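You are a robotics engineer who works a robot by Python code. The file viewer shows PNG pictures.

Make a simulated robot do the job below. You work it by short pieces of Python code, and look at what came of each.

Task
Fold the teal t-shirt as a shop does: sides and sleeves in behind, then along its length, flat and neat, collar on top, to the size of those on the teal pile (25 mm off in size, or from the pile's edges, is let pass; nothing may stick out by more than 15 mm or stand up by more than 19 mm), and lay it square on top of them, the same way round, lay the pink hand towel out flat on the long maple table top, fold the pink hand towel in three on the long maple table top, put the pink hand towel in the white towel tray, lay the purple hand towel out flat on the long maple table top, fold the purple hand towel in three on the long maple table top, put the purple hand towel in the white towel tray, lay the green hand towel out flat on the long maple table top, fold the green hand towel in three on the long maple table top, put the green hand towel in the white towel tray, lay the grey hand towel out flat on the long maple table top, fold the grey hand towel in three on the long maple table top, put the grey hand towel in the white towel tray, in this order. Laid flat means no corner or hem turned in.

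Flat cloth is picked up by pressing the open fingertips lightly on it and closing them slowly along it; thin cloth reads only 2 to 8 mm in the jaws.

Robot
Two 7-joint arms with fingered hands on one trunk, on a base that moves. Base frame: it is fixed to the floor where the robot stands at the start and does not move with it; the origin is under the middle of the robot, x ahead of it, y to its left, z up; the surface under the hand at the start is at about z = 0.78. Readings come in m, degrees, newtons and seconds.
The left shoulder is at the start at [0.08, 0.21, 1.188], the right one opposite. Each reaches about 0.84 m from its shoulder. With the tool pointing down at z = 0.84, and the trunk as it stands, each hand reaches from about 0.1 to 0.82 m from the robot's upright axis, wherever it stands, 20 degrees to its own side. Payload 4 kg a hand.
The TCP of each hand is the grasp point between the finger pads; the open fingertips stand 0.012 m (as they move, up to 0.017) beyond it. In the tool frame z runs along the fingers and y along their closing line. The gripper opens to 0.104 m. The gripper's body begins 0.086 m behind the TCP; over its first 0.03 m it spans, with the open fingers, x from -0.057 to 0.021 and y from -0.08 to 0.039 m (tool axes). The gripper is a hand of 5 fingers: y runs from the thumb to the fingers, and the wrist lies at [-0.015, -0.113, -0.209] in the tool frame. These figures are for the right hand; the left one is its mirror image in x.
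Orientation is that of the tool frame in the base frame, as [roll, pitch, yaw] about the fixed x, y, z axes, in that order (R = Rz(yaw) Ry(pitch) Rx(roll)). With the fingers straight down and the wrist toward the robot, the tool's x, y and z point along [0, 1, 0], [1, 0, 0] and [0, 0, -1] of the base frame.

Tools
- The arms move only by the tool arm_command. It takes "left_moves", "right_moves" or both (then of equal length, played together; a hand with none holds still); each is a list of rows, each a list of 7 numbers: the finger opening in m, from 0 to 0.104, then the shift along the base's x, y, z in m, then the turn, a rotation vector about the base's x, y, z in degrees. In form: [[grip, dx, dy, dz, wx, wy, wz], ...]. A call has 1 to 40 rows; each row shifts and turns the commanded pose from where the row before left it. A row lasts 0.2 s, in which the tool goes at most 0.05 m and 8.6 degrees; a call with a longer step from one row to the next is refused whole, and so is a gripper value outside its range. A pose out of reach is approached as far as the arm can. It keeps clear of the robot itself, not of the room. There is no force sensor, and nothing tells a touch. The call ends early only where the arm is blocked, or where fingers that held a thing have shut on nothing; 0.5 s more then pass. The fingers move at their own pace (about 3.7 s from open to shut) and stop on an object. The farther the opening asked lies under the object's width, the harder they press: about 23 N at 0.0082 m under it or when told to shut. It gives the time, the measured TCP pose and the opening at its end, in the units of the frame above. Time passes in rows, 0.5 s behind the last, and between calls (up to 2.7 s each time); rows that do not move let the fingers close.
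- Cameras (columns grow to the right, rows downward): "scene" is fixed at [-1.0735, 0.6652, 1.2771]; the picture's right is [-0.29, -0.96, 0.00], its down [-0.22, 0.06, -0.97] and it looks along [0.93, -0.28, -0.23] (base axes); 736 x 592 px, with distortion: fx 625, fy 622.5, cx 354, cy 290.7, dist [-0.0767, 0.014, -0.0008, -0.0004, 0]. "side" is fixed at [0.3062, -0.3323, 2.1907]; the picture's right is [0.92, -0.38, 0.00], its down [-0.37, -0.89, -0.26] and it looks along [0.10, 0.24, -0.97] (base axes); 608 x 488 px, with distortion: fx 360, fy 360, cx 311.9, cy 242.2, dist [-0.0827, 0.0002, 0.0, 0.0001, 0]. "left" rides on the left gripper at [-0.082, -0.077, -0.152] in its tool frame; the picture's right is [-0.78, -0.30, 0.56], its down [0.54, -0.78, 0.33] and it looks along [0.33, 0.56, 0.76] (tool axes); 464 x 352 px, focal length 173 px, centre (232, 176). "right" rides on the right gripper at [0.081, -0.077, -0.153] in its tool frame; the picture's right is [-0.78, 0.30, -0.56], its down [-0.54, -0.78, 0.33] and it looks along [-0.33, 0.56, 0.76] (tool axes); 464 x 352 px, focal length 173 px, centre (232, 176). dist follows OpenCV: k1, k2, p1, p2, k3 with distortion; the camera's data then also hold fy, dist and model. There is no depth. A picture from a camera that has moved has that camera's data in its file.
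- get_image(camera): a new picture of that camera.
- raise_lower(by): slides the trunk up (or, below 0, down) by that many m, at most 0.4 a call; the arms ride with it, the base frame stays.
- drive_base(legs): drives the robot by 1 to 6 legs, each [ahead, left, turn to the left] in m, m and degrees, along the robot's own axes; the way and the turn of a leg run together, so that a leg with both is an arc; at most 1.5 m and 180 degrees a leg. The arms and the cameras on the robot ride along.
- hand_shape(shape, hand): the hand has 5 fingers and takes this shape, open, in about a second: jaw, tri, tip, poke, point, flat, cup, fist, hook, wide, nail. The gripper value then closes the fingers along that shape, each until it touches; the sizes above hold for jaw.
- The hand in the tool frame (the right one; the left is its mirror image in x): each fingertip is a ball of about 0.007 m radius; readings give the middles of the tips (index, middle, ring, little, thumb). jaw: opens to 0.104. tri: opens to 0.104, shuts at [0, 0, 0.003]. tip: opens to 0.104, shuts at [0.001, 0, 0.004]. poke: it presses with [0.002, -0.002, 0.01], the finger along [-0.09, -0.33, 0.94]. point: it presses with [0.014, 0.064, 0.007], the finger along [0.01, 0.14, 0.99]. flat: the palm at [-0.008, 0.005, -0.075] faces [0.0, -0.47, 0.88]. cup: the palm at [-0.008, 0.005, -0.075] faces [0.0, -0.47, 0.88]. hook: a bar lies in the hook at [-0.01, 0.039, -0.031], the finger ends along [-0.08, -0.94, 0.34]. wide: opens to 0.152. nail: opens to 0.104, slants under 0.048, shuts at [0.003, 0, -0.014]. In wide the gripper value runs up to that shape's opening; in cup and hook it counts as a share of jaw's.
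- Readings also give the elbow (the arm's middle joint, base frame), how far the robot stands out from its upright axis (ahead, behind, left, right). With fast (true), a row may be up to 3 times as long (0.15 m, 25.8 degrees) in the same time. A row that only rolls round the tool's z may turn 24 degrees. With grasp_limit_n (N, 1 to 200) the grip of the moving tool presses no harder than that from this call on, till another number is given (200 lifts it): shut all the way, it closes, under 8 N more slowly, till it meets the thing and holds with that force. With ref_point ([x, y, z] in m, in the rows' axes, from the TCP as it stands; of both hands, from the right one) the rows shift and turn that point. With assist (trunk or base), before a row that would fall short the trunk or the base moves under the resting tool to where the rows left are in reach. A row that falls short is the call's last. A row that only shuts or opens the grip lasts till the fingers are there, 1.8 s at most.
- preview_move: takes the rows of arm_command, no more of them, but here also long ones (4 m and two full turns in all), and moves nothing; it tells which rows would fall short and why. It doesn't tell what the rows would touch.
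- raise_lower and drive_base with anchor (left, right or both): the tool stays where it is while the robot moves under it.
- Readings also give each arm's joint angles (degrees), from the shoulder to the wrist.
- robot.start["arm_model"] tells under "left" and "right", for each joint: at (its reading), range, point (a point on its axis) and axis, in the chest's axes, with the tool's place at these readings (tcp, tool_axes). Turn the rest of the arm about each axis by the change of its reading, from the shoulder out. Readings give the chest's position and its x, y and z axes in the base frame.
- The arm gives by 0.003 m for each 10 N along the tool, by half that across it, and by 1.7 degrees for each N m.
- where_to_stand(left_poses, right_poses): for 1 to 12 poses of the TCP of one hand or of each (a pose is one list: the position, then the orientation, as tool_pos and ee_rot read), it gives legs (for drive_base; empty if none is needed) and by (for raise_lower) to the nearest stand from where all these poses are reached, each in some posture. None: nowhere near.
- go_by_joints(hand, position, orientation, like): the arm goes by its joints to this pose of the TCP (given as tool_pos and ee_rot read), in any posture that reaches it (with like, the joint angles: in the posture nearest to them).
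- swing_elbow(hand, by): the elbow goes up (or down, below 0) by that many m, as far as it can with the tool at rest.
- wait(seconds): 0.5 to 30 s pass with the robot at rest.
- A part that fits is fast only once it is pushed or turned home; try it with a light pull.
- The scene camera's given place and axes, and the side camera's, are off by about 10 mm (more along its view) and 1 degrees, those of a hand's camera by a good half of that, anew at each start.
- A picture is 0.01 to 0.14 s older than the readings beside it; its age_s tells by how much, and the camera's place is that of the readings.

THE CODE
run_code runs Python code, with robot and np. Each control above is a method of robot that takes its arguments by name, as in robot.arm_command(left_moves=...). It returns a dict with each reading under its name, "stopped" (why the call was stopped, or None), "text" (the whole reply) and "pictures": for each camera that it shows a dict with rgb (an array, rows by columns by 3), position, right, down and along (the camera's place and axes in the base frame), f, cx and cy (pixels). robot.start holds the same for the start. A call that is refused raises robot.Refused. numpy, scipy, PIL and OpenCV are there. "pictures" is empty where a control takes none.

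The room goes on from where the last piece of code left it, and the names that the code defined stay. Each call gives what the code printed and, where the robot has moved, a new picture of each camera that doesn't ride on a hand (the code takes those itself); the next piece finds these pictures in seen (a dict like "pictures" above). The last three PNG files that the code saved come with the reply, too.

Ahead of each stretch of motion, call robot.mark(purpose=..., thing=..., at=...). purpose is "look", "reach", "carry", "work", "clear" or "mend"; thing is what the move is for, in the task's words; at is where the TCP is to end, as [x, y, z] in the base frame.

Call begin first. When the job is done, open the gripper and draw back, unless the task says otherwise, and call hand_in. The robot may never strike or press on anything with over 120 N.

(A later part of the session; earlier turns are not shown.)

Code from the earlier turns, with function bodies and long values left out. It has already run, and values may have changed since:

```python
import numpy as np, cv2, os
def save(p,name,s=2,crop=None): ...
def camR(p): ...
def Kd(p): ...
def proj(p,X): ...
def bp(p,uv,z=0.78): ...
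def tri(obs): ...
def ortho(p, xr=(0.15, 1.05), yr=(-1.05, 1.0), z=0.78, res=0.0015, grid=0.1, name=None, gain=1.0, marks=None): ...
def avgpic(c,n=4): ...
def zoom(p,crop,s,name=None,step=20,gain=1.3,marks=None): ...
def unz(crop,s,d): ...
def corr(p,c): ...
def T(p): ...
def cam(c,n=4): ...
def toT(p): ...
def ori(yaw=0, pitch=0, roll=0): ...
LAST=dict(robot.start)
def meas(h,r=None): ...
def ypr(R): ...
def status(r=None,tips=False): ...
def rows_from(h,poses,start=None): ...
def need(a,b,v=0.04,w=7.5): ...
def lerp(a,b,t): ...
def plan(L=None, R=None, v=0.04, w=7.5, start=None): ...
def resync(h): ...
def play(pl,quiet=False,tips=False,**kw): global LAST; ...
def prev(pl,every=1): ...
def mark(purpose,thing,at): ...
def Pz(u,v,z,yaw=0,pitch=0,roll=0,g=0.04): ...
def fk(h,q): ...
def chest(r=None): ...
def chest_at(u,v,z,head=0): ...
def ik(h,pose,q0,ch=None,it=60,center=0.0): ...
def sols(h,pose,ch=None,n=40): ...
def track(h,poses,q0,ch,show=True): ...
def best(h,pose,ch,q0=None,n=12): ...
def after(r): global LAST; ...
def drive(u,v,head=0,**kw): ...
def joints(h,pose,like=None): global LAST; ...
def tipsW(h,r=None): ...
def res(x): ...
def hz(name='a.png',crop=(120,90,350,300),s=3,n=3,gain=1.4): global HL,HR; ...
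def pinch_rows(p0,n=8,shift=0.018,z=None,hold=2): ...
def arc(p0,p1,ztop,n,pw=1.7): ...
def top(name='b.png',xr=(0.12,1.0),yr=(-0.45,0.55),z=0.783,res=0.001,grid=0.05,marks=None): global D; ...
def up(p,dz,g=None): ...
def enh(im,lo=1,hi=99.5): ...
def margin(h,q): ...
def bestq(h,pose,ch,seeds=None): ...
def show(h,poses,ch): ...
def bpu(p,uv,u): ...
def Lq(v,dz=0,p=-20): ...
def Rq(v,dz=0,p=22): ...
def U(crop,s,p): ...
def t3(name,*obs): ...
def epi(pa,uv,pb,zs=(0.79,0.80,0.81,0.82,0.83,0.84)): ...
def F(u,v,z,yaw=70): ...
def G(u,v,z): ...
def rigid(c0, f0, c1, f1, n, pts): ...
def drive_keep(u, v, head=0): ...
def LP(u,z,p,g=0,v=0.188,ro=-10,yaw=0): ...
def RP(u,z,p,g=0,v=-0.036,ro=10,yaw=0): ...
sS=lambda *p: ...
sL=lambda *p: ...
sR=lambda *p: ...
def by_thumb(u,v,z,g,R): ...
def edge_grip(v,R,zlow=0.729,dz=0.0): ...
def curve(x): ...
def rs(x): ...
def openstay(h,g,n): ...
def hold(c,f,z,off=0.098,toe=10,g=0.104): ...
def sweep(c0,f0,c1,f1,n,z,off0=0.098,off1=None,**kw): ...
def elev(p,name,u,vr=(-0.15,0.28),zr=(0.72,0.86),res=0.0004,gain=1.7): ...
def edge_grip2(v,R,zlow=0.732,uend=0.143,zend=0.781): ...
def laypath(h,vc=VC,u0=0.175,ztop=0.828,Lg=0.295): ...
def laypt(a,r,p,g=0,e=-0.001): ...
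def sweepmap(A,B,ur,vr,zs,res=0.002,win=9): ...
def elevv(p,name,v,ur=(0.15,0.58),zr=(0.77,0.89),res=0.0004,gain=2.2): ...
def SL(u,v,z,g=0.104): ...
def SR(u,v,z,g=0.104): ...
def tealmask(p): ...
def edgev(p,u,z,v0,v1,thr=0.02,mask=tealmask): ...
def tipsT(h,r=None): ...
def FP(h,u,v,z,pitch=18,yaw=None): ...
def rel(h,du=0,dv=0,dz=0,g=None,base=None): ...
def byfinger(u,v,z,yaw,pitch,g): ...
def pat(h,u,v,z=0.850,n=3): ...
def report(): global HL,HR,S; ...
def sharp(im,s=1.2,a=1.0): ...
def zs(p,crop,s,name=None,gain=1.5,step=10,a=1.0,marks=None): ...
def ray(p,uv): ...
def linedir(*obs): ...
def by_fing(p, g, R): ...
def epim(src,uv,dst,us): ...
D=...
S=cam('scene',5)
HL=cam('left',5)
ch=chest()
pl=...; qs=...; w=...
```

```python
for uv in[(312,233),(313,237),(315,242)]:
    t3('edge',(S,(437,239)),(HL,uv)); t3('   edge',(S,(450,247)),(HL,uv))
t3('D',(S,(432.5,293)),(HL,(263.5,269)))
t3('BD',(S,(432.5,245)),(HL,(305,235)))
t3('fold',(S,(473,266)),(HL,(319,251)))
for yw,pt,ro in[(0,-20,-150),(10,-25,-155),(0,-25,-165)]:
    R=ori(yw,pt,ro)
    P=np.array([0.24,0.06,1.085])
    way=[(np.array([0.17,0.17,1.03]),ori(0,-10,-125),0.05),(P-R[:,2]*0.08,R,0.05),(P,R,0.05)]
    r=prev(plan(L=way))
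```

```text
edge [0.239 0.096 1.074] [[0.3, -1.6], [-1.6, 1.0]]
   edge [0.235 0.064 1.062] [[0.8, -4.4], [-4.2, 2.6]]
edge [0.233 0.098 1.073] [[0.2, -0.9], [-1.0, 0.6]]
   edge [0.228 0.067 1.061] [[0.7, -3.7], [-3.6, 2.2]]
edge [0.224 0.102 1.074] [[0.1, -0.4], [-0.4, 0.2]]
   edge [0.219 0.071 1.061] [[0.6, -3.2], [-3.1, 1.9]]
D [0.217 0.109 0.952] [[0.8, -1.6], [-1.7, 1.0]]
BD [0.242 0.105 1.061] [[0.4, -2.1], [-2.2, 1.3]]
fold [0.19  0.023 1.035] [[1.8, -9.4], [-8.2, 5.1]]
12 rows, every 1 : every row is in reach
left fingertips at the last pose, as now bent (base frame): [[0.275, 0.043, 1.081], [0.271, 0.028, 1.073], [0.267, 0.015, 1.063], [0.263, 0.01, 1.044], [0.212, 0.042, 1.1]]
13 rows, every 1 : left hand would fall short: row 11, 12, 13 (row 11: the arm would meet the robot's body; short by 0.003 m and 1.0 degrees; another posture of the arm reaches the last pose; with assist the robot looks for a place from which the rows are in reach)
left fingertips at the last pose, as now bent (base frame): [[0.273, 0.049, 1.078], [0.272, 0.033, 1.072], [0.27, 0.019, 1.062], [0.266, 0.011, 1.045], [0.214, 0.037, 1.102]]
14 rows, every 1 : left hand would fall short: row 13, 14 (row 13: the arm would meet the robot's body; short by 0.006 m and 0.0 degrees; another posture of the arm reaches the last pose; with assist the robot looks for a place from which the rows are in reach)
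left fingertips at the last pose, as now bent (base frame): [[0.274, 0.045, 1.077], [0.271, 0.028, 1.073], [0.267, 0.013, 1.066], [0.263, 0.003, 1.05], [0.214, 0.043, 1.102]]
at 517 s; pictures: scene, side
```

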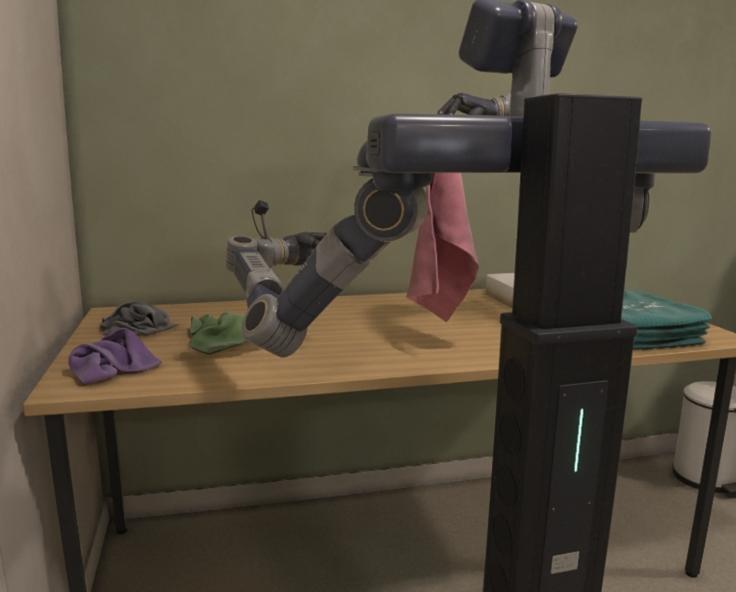

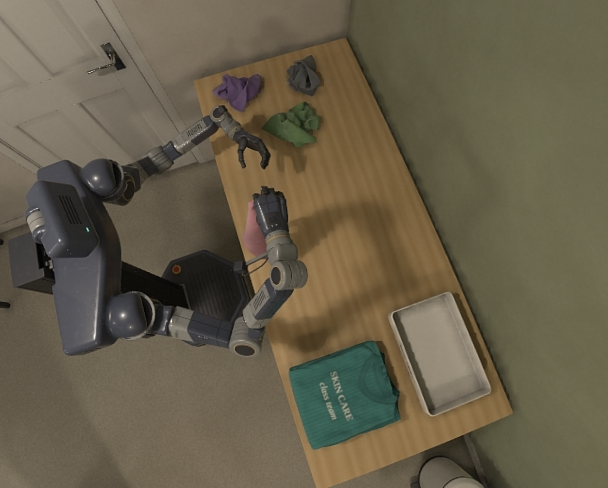

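```python
mark('reach','pink hand towel',(0.28,0.14,1.09))
RL=ori(0,-20,-150)
L=[Pz(0.23,0.27,1.05,yaw=-5,pitch=-8,roll=-115,g=0.05),(np.array([0.205,0.165,1.035]),RL,0.05)]
Rr=[Pz(0.33,0.09,1.325,yaw=80,pitch=45,roll=10,g=0),Pz(0.36,0.115,1.33,yaw=80,pitch=45,roll=10,g=0)]
pl=plan(L,Rr,v=0.025,w=6)
if 'every row' in prev(pl)['text']:
    play(pl)
    S=cam('scene',3);HL=cam('left',3)
    zoom(HL,(0,0,464,352),2.2,'a.png',gain=1.5)
    zs(S,(360,180,480,330),7,'b.png',gain=1.6)
```

```text
13 rows, every 1 : every row is in reach
left fingertips at the last pose, as now bent (base frame): [[0.247, 0.15, 1.031], [0.243, 0.136, 1.023], [0.238, 0.123, 1.012], [0.234, 0.117, 0.994], [0.184, 0.149, 1.049]]
right fingertips at the last pose, as now bent (base frame): [[0.36, 0.097, 1.33], [0.38, 0.092, 1.327], [0.392, 0.087, 1.325], [0.407, 0.076, 1.334], [0.364, 0.086, 1.321]]
left pos [0.2045 0.1625 1.0357] err mm [-0.5 -2.5  0.7] ypr [-1.000e-01 -2.020e+01 -1.498e+02] w 0.0486 q [77, -49, -39, 104, 94, -79, 24] elb [-0.19  0.08  1.  ]
right pos [0.3591 0.1112 1.3295] err mm [-0.9 -3.8 -0.5] ypr [80.  45.3 10.3] w 0.0 q [17, 93, -35, 49, 119, -80, -39] elb [ 0.17 -0.2   1.19]
t 521.0 base [-0.1957, 0.1098, -2.9] chest z 1.1897 stopped None
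at 521 s; pictures: scene, side, a.png, b.png
```

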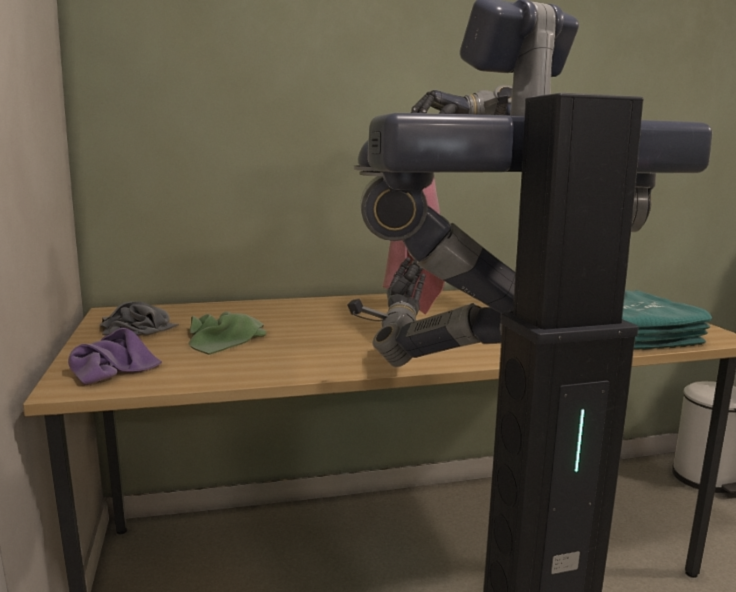

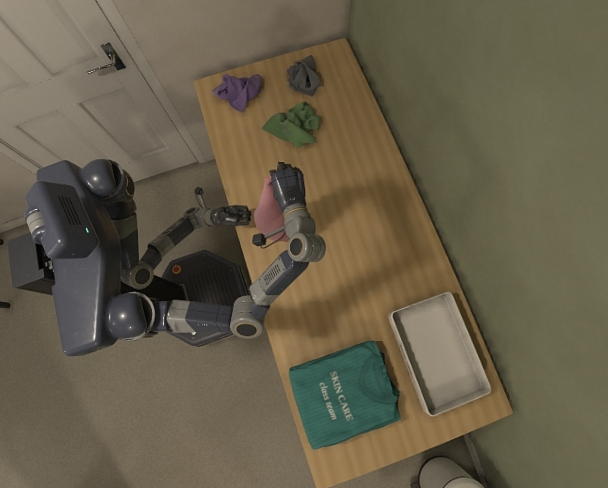

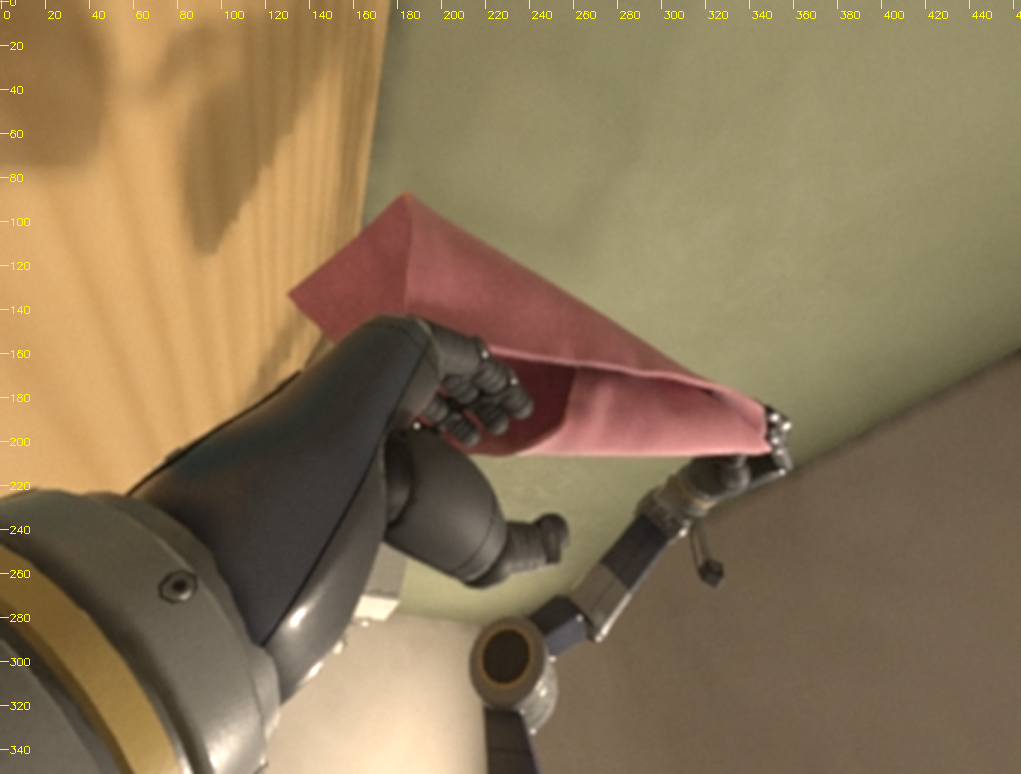

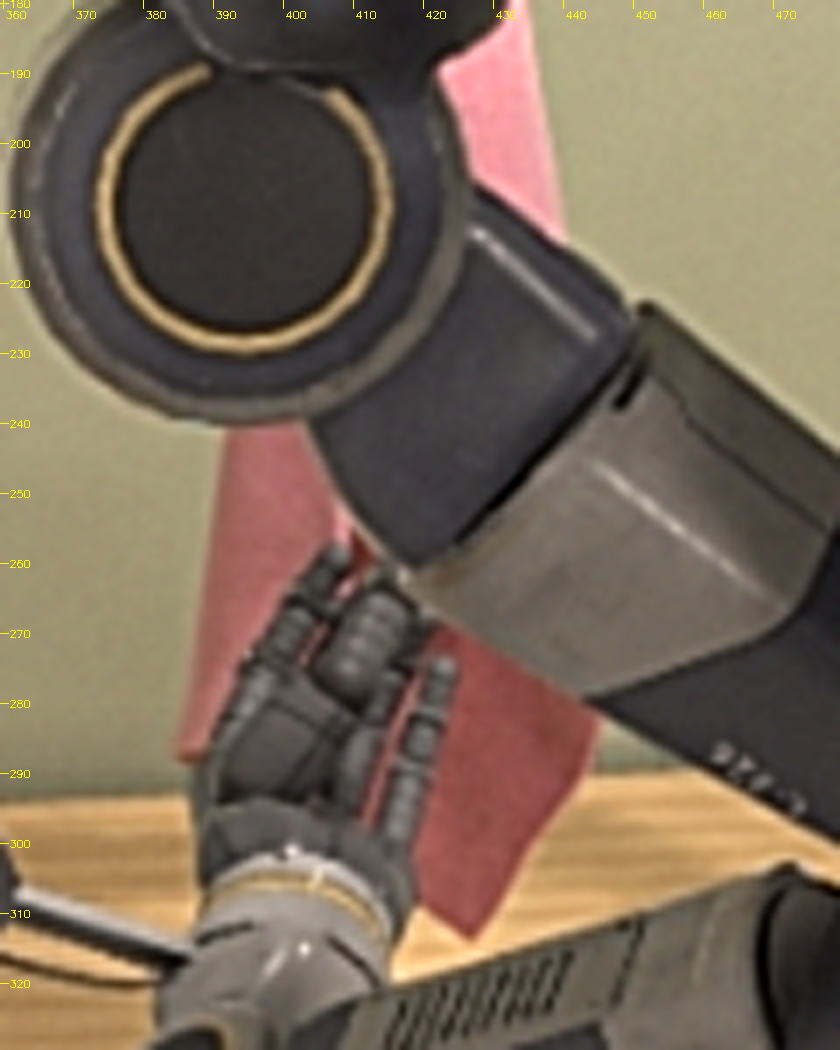

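```python
print(proj(toT(HL),[[0.282,0.148,1.084],[0.265,0.12,1.07],[0.302,0.15,1.071]]))
RL=ori(-8,-20,-148)
way=[by_fing((0.27,0.135,1.04),0.05,RL),by_fing((0.300,0.128,1.066),0.05,RL),by_fing((0.302,0.132,1.10),0.05,RL),by_fing((0.272,0.135,1.105),0.05,RL)]
pl=plan(L=way,v=0.015)
if 'every row' in prev(pl)['text']:
    play(pl)
    S=cam('scene',3);HL=cam('left',4)
    zs(HL,(150,100,400,270),4.5,'a.png',gain=1.6)
    zs(S,(360,180,480,330),7,'b.png',gain=1.6)
```

```text
[[263.21191182 178.28173236]
 [246.64357623 195.39986508]
 [255.26440861 165.535962  ]]
12 rows, every 1 : every row is in reach
left fingertips at the last pose, as now bent (base frame): [[0.281, 0.119, 1.109], [0.275, 0.106, 1.101], [0.269, 0.094, 1.09], [0.264, 0.09, 1.071], [0.219, 0.127, 1.127]]
left pos [0.2406 0.1384 1.1137] err mm [-0.7 -3.1  0.9] ypr [  -8.1  -20.1 -147.9] w 0.0486 q [82, -43, -59, 112, 82, -70, 43] elb [-0.17  0.1   0.98]
right pos [0.359  0.1113 1.3297] err mm [-1.  -3.7 -0.3] ypr [80.  45.3 10.3] w 0.0 q [17, 93, -35, 49, 119, -80, -39] elb [ 0.17 -0.2   1.19]
t 526.8 base [-0.1957, 0.1098, -2.9] chest z 1.1903 stopped None
at 527 s; pictures: scene, side, a.png, b.png
```

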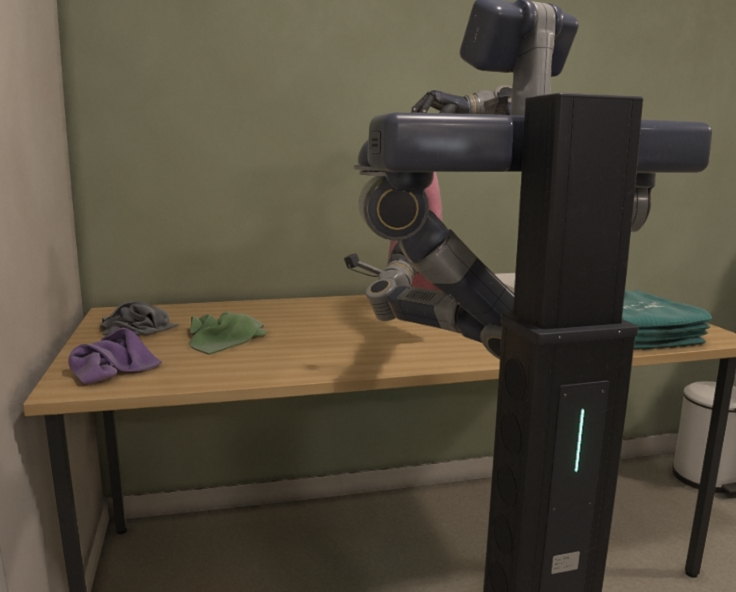

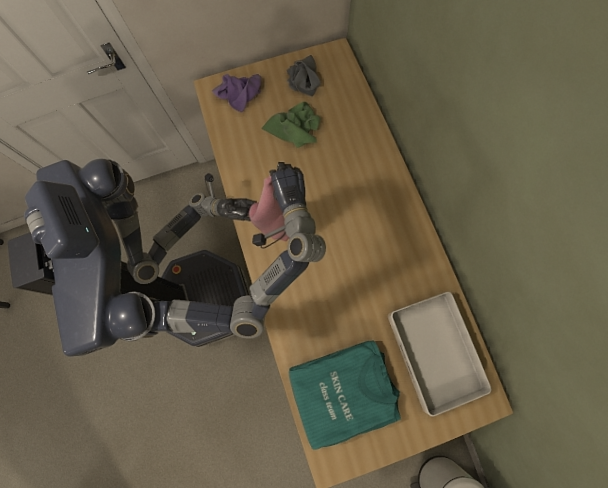

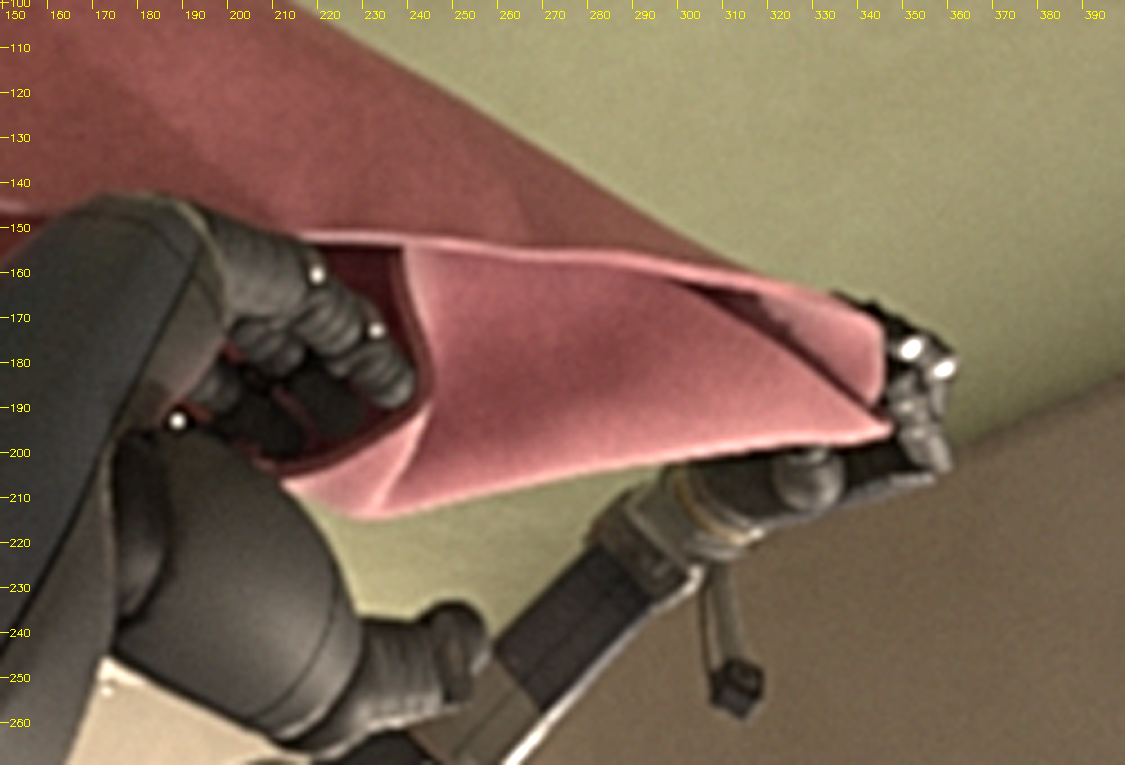

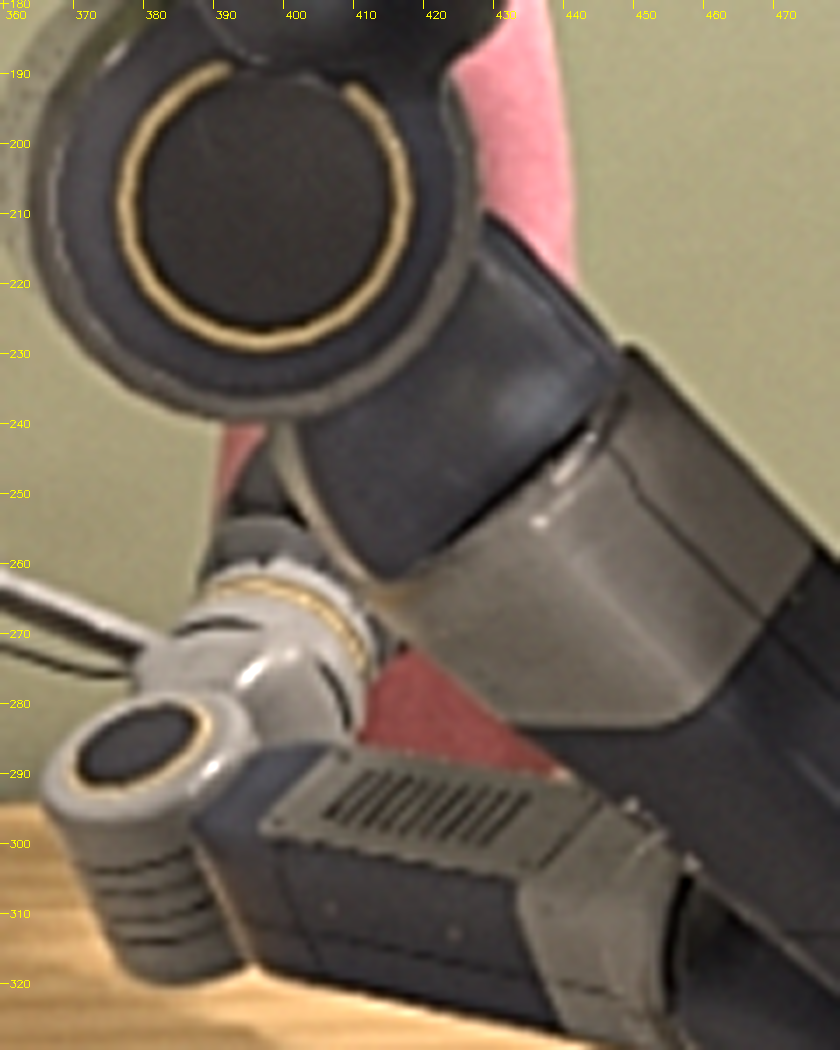

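```python
RL=ori(-12,-18,-140)
L=[by_fing((0.243,0.145,1.135),0.05,RL)]
Rr=[Pz(0.385,0.105,1.325,yaw=75,pitch=45,roll=10,g=0)]
pl=plan(L,Rr,v=0.01)
if 'every row' in prev(pl)['text']:
    play(pl)
    HL=cam('left',4);D=cam('side',3);HR=cam('right',3)
    zs(HL,(150,80,400,270),4.5,'a.png',gain=1.6)
    zs(D,(210,150,320,260),8,'b.png',gain=1.4)
```

```text
5 rows, every 1 : every row is in reach
left fingertips at the last pose, as now bent (base frame): [[0.253, 0.131, 1.139], [0.246, 0.119, 1.129], [0.239, 0.109, 1.116], [0.236, 0.108, 1.097], [0.191, 0.144, 1.155]]
right fingertips at the last pose, as now bent (base frame): [[0.385, 0.086, 1.325], [0.404, 0.08, 1.322], [0.416, 0.073, 1.32], [0.43, 0.061, 1.329], [0.388, 0.075, 1.316]]
left pos [0.2122 0.1516 1.1432] err mm [-0.7 -2.4  1.2] ypr [ -11.9  -17.9 -139.6] w 0.0486 q [85, -34, -63, 119, 81, -77, 54] elb [-0.16  0.14  0.95]
right pos [0.3847 0.1018 1.3245] err mm [-0.3 -3.2 -0.5] ypr [75.2 45.  10.1] w 0.0 q [17, 93, -35, 47, 117, -77, -40] elb [ 0.16 -0.21  1.19]
t 531.0 base [-0.1957, 0.1098, -2.9] chest z 1.1893 stopped None
at 531 s; pictures: scene, side, a.png, b.png
```

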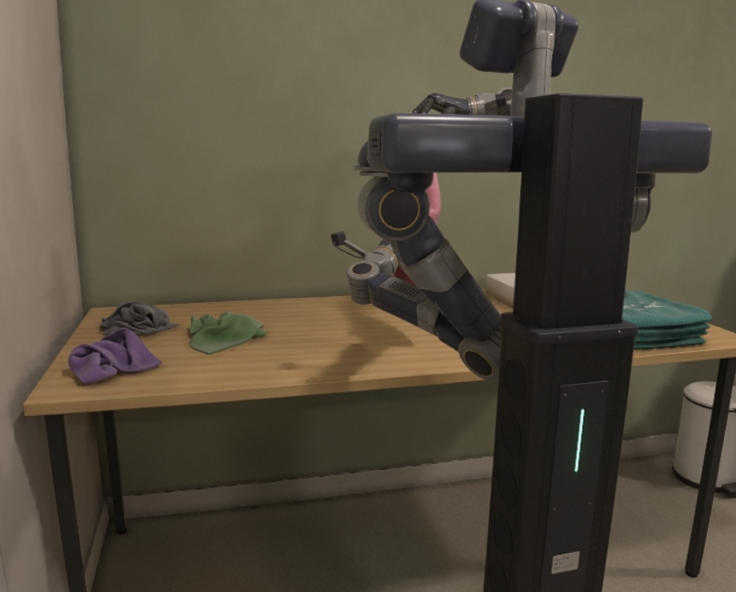

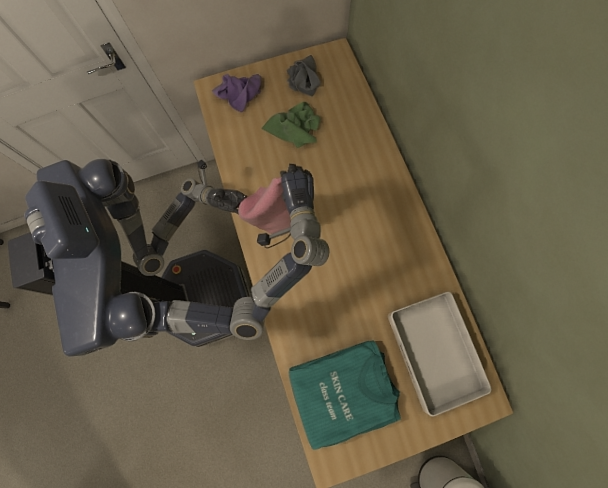

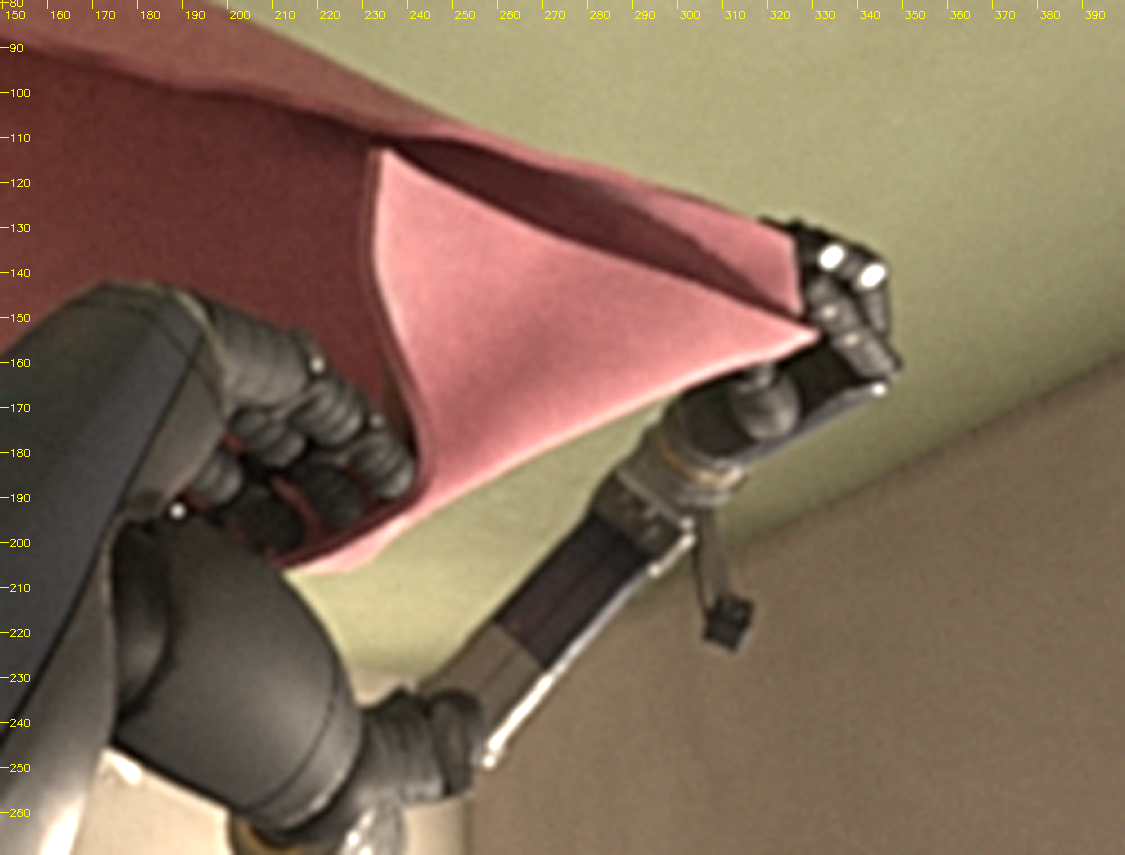

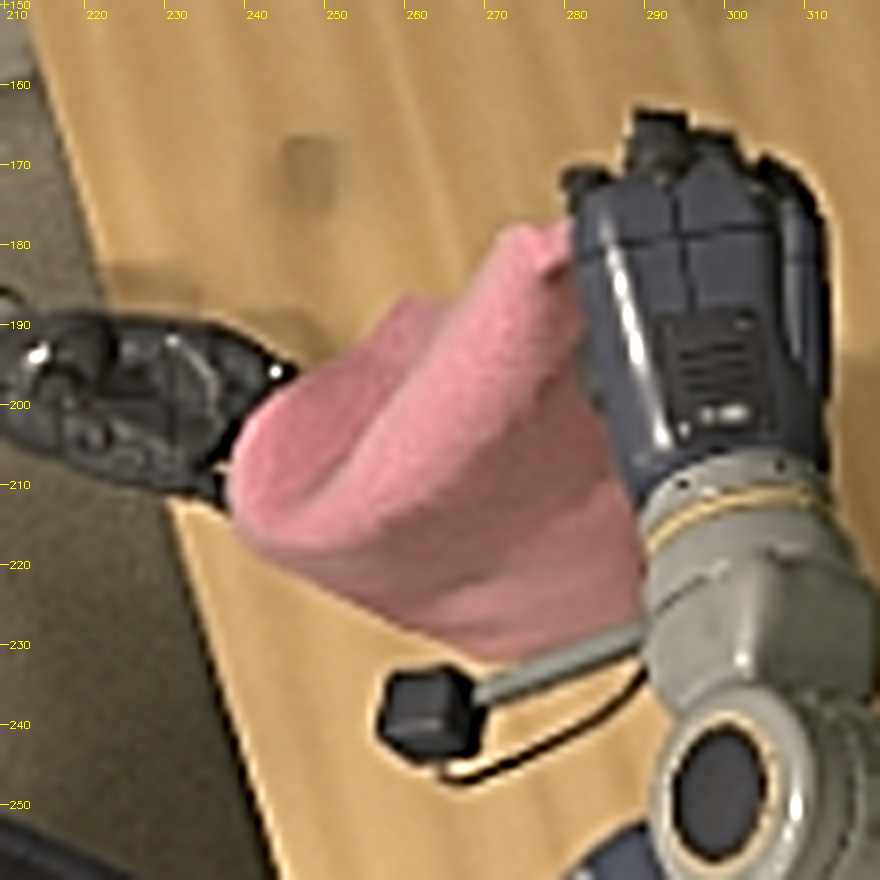

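```python
A=t3('A',(HL,(234,113)),(D,(260.5,186.8)))
t3('e',(HL,(235,150)),(D,(252,193.5)))
t3('e',(HL,(242,175)),(D,(243,198.5)))
G=meas('right',LAST)[0]; print(G,np.linalg.norm(A-G)); print(np.round(tipsT('left'),3))
ch=chest()
for yw,pt,ro in[(-30,-10,-130),(-45,-10,-130),(-60,-10,-130),(-45,0,-120),(-60,0,-140),(-75,0,-150),(-90,0,-160)]:
    R=ori(yw,pt,ro)
    way=[by_fing((0.29,0.16,1.10),0.05,R)]
    pl=plan(L=way)
    w,qs=track('left',pl['left'],LAST['left_joint angles'],ch,show=False)
    q,e,pts=ik('left',way[-1],qs[-1],ch)
    print(yw,pt,ro,'z',np.round(R[:,2],2),'y',np.round(R[:,1],2),round(w),np.round(qs[-1]),np.round(pts[3],2),np.round(pts[5],2))
```

```text
A [0.314 0.185 1.126] [[-0.3, 0.6], [0.1, -0.2]]
e [0.281 0.166 1.135] [[0.6, -1.4], [-0.3, 0.5]]
e [0.252 0.156 1.146] [[-0.3, 1.0], [0.2, -0.3]]
[0.38474042 0.10179519 1.3245    ] 0.22651445244170404
[[0.245 0.147 1.139]
 [0.238 0.135 1.129]
 [0.232 0.124 1.117]
 [0.229 0.123 1.097]
 [0.181 0.156 1.155]]
-30 -10 -130 z [-0.29 -0.72  0.63] y [ 0.85 -0.49 -0.17] 27 [ 46.  21. -47.  86. 127. -68.  37.] [-0.07  0.39  0.91] [0.22 0.38 0.98]
-45 -10 -130 z [-0.46 -0.62  0.63] y [ 0.7  -0.7  -0.17] 27 [ 30.  30. -31.  71. 129. -85.  41.] [-0.02  0.39  0.92] [0.28 0.39 0.98]
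-60 -10 -130 z [-0.61 -0.48  0.63] y [ 0.49 -0.85 -0.17] 14 [  21.   41.  -25.   54.  131. -101.   42.] [0.04 0.38 0.95] [0.34 0.38 0.98]
-45 0 -120 z [-0.61 -0.61  0.5 ] y [ 0.71 -0.71  0.  ] 22 [ 24.  36. -26.  62. 129. -93.  26.] [0.02 0.38 0.94] [0.31 0.39 0.98]
-60 0 -140 z [-0.56 -0.32  0.77] y [ 0.5  -0.87  0.  ] 12 [  10.   35.  -11.   51.  134. -103.   39.] [0.03 0.34 0.93] [0.33 0.35 0.93]
-75 0 -150 z [-0.48 -0.13  0.87] y [ 0.26 -0.97  0.  ] 4 [   3.   38.   -4.   41.  136. -111.   52.] [0.04 0.32 0.94] [0.34 0.32 0.91]
-90 0 -160 z [-0.34 -0.    0.94] y [ 0. -1.  0.] 1 [   5.   41.  -17.   35.  149. -114.   64.] [0.05 0.33 0.95] [0.35 0.31 0.89]
at 531 s; pictures: none, as the robot has not moved
```

```python
RL=ori(-42,-18,-135)
L=[by_fing((0.272,0.148,1.13),0.045,ori(-28,-18,-138)),by_fing((0.308,0.164,1.128),0.04,RL)]
pl=plan(L,v=0.01,w=4)
if 'every row' in prev(pl)['text']:
    play(pl)
    HL=cam('left',4);D=cam('side',3)
    zs(HL,(150,100,400,270),4.5,'a.png',gain=1.6)
    zs(D,(220,140,320,240),9,'b.png',gain=1.4)
    print(np.round(tipsT('left'),3))
```

```text
10 rows, every 1 : every row is in reach
left fingertips at the last pose, as now bent (base frame): [[0.324, 0.14, 1.132], [0.313, 0.134, 1.12], [0.303, 0.13, 1.107], [0.3, 0.132, 1.088], [0.277, 0.182, 1.147]]
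left pos [0.2897 0.1803 1.135 ] err mm [-0.5 -3.6  1.3] ypr [ -42.   -17.8 -134.9] w 0.0406 q [48, 38, -60, 81, 141, -66, 46] elb [-0.02  0.46  0.95]
right pos [0.3845 0.1028 1.3245] err mm [-0.5 -2.2 -0.5] ypr [75.2 45.  10.1] w 0.0 q [18, 93, -35, 48, 117, -77, -39] elb [ 0.16 -0.21  1.19]
t 537.5 base [-0.1957, 0.1098, -2.9] chest z 1.1897 stopped None
[[0.311 0.162 1.134]
 [0.301 0.155 1.122]
 [0.291 0.152 1.108]
 [0.288 0.153 1.088]
 [0.269 0.197 1.145]]
at 538 s; pictures: scene, side, a.png, b.png
```

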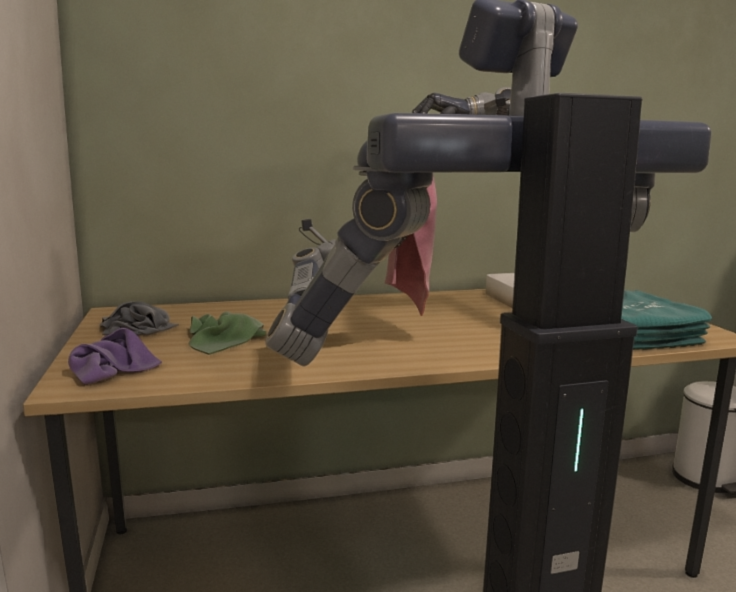

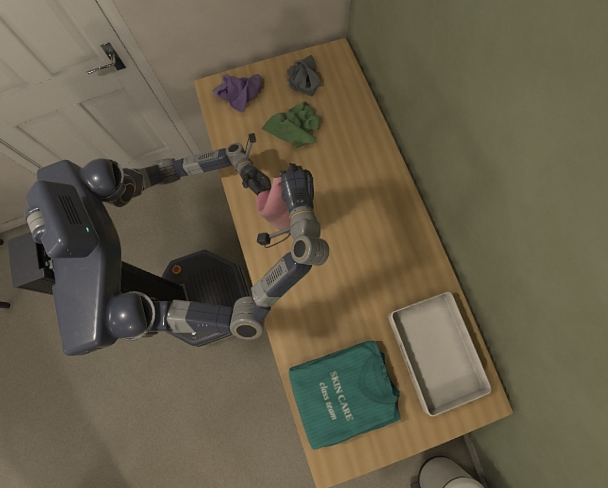

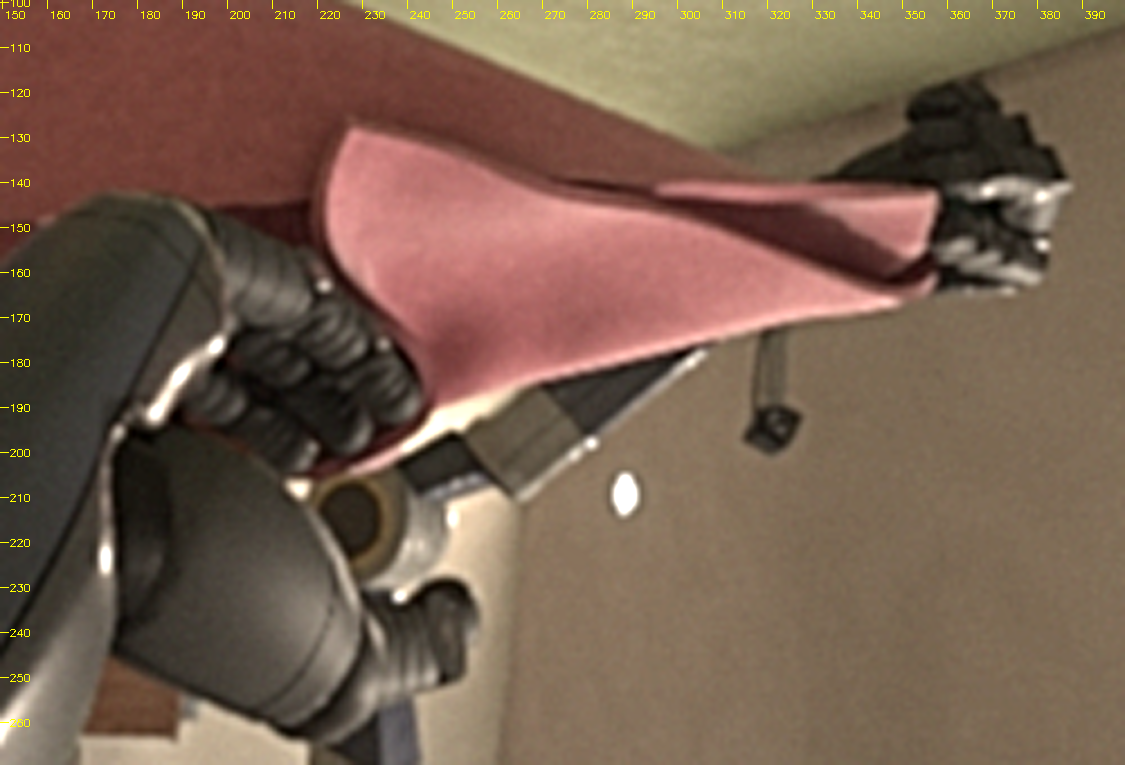

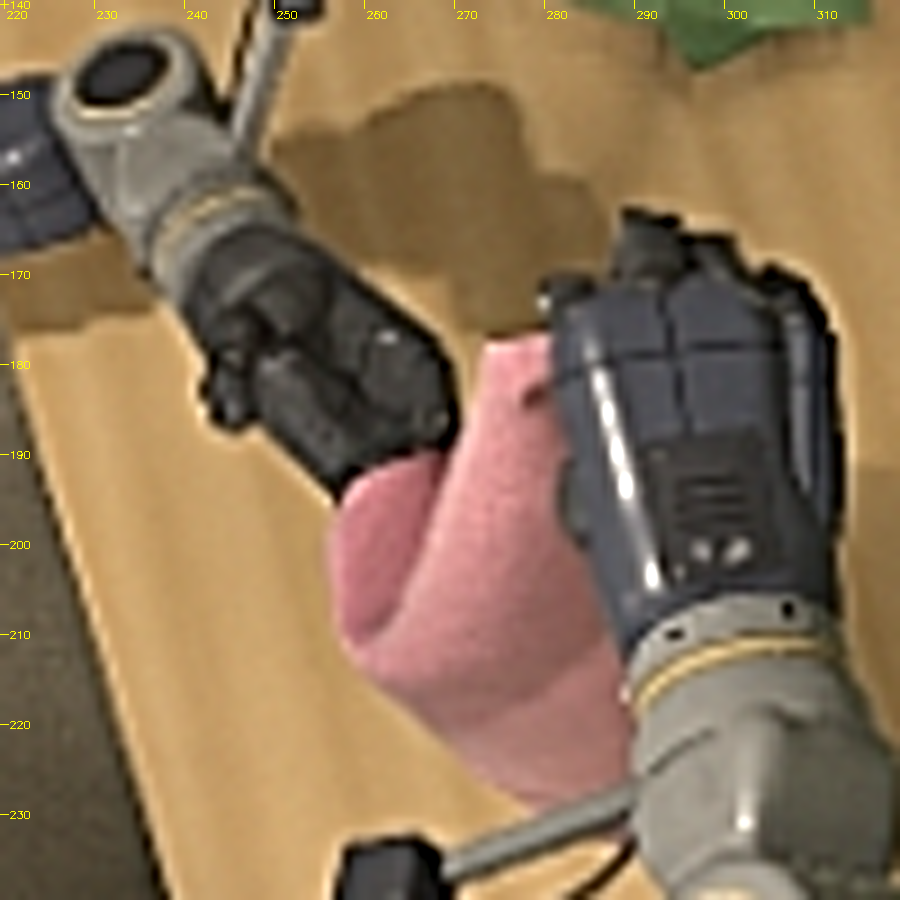

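```python
RL=ori(-42,-12,-128)
L=[by_fing((0.318,0.172,1.095),0.04,RL),by_fing((0.325,0.205,1.06),0.04,RL)]
pl=plan(L,v=0.015,w=4)
if 'every row' in prev(pl)['text']:
    play(pl)
    HL=cam('left',4);D=cam('side',3);S=cam('scene',3)
    zs(HL,(150,100,400,270),4.5,'a.png',gain=1.6)
    zs(D,(220,140,320,240),9,'b.png',gain=1.4)
    zs(S,(350,180,460,330),7,'c.png',gain=1.6)
```

```text
7 rows, every 1 : every row is in reach
left fingertips at the last pose, as now bent (base frame): [[0.34, 0.183, 1.066], [0.33, 0.177, 1.053], [0.323, 0.173, 1.037], [0.322, 0.175, 1.018], [0.299, 0.22, 1.072]]
left pos [0.3063 0.2217 1.0642] err mm [-0.8 -3.7  1. ] ypr [ -41.7  -11.8 -128. ] w 0.0406 q [40, 40, -52, 58, 142, -85, 28] elb [0.   0.45 0.95]
right pos [0.3844 0.1028 1.3246] err mm [-0.6 -2.2 -0.4] ypr [75.2 45.  10.1] w 0.0 q [18, 93, -35, 48, 117, -77, -39] elb [ 0.16 -0.21  1.19]
t 540.7 base [-0.1957, 0.1098, -2.9] chest z 1.1896 stopped None
at 541 s; pictures: scene, side, a.png, b.png, c.png
```

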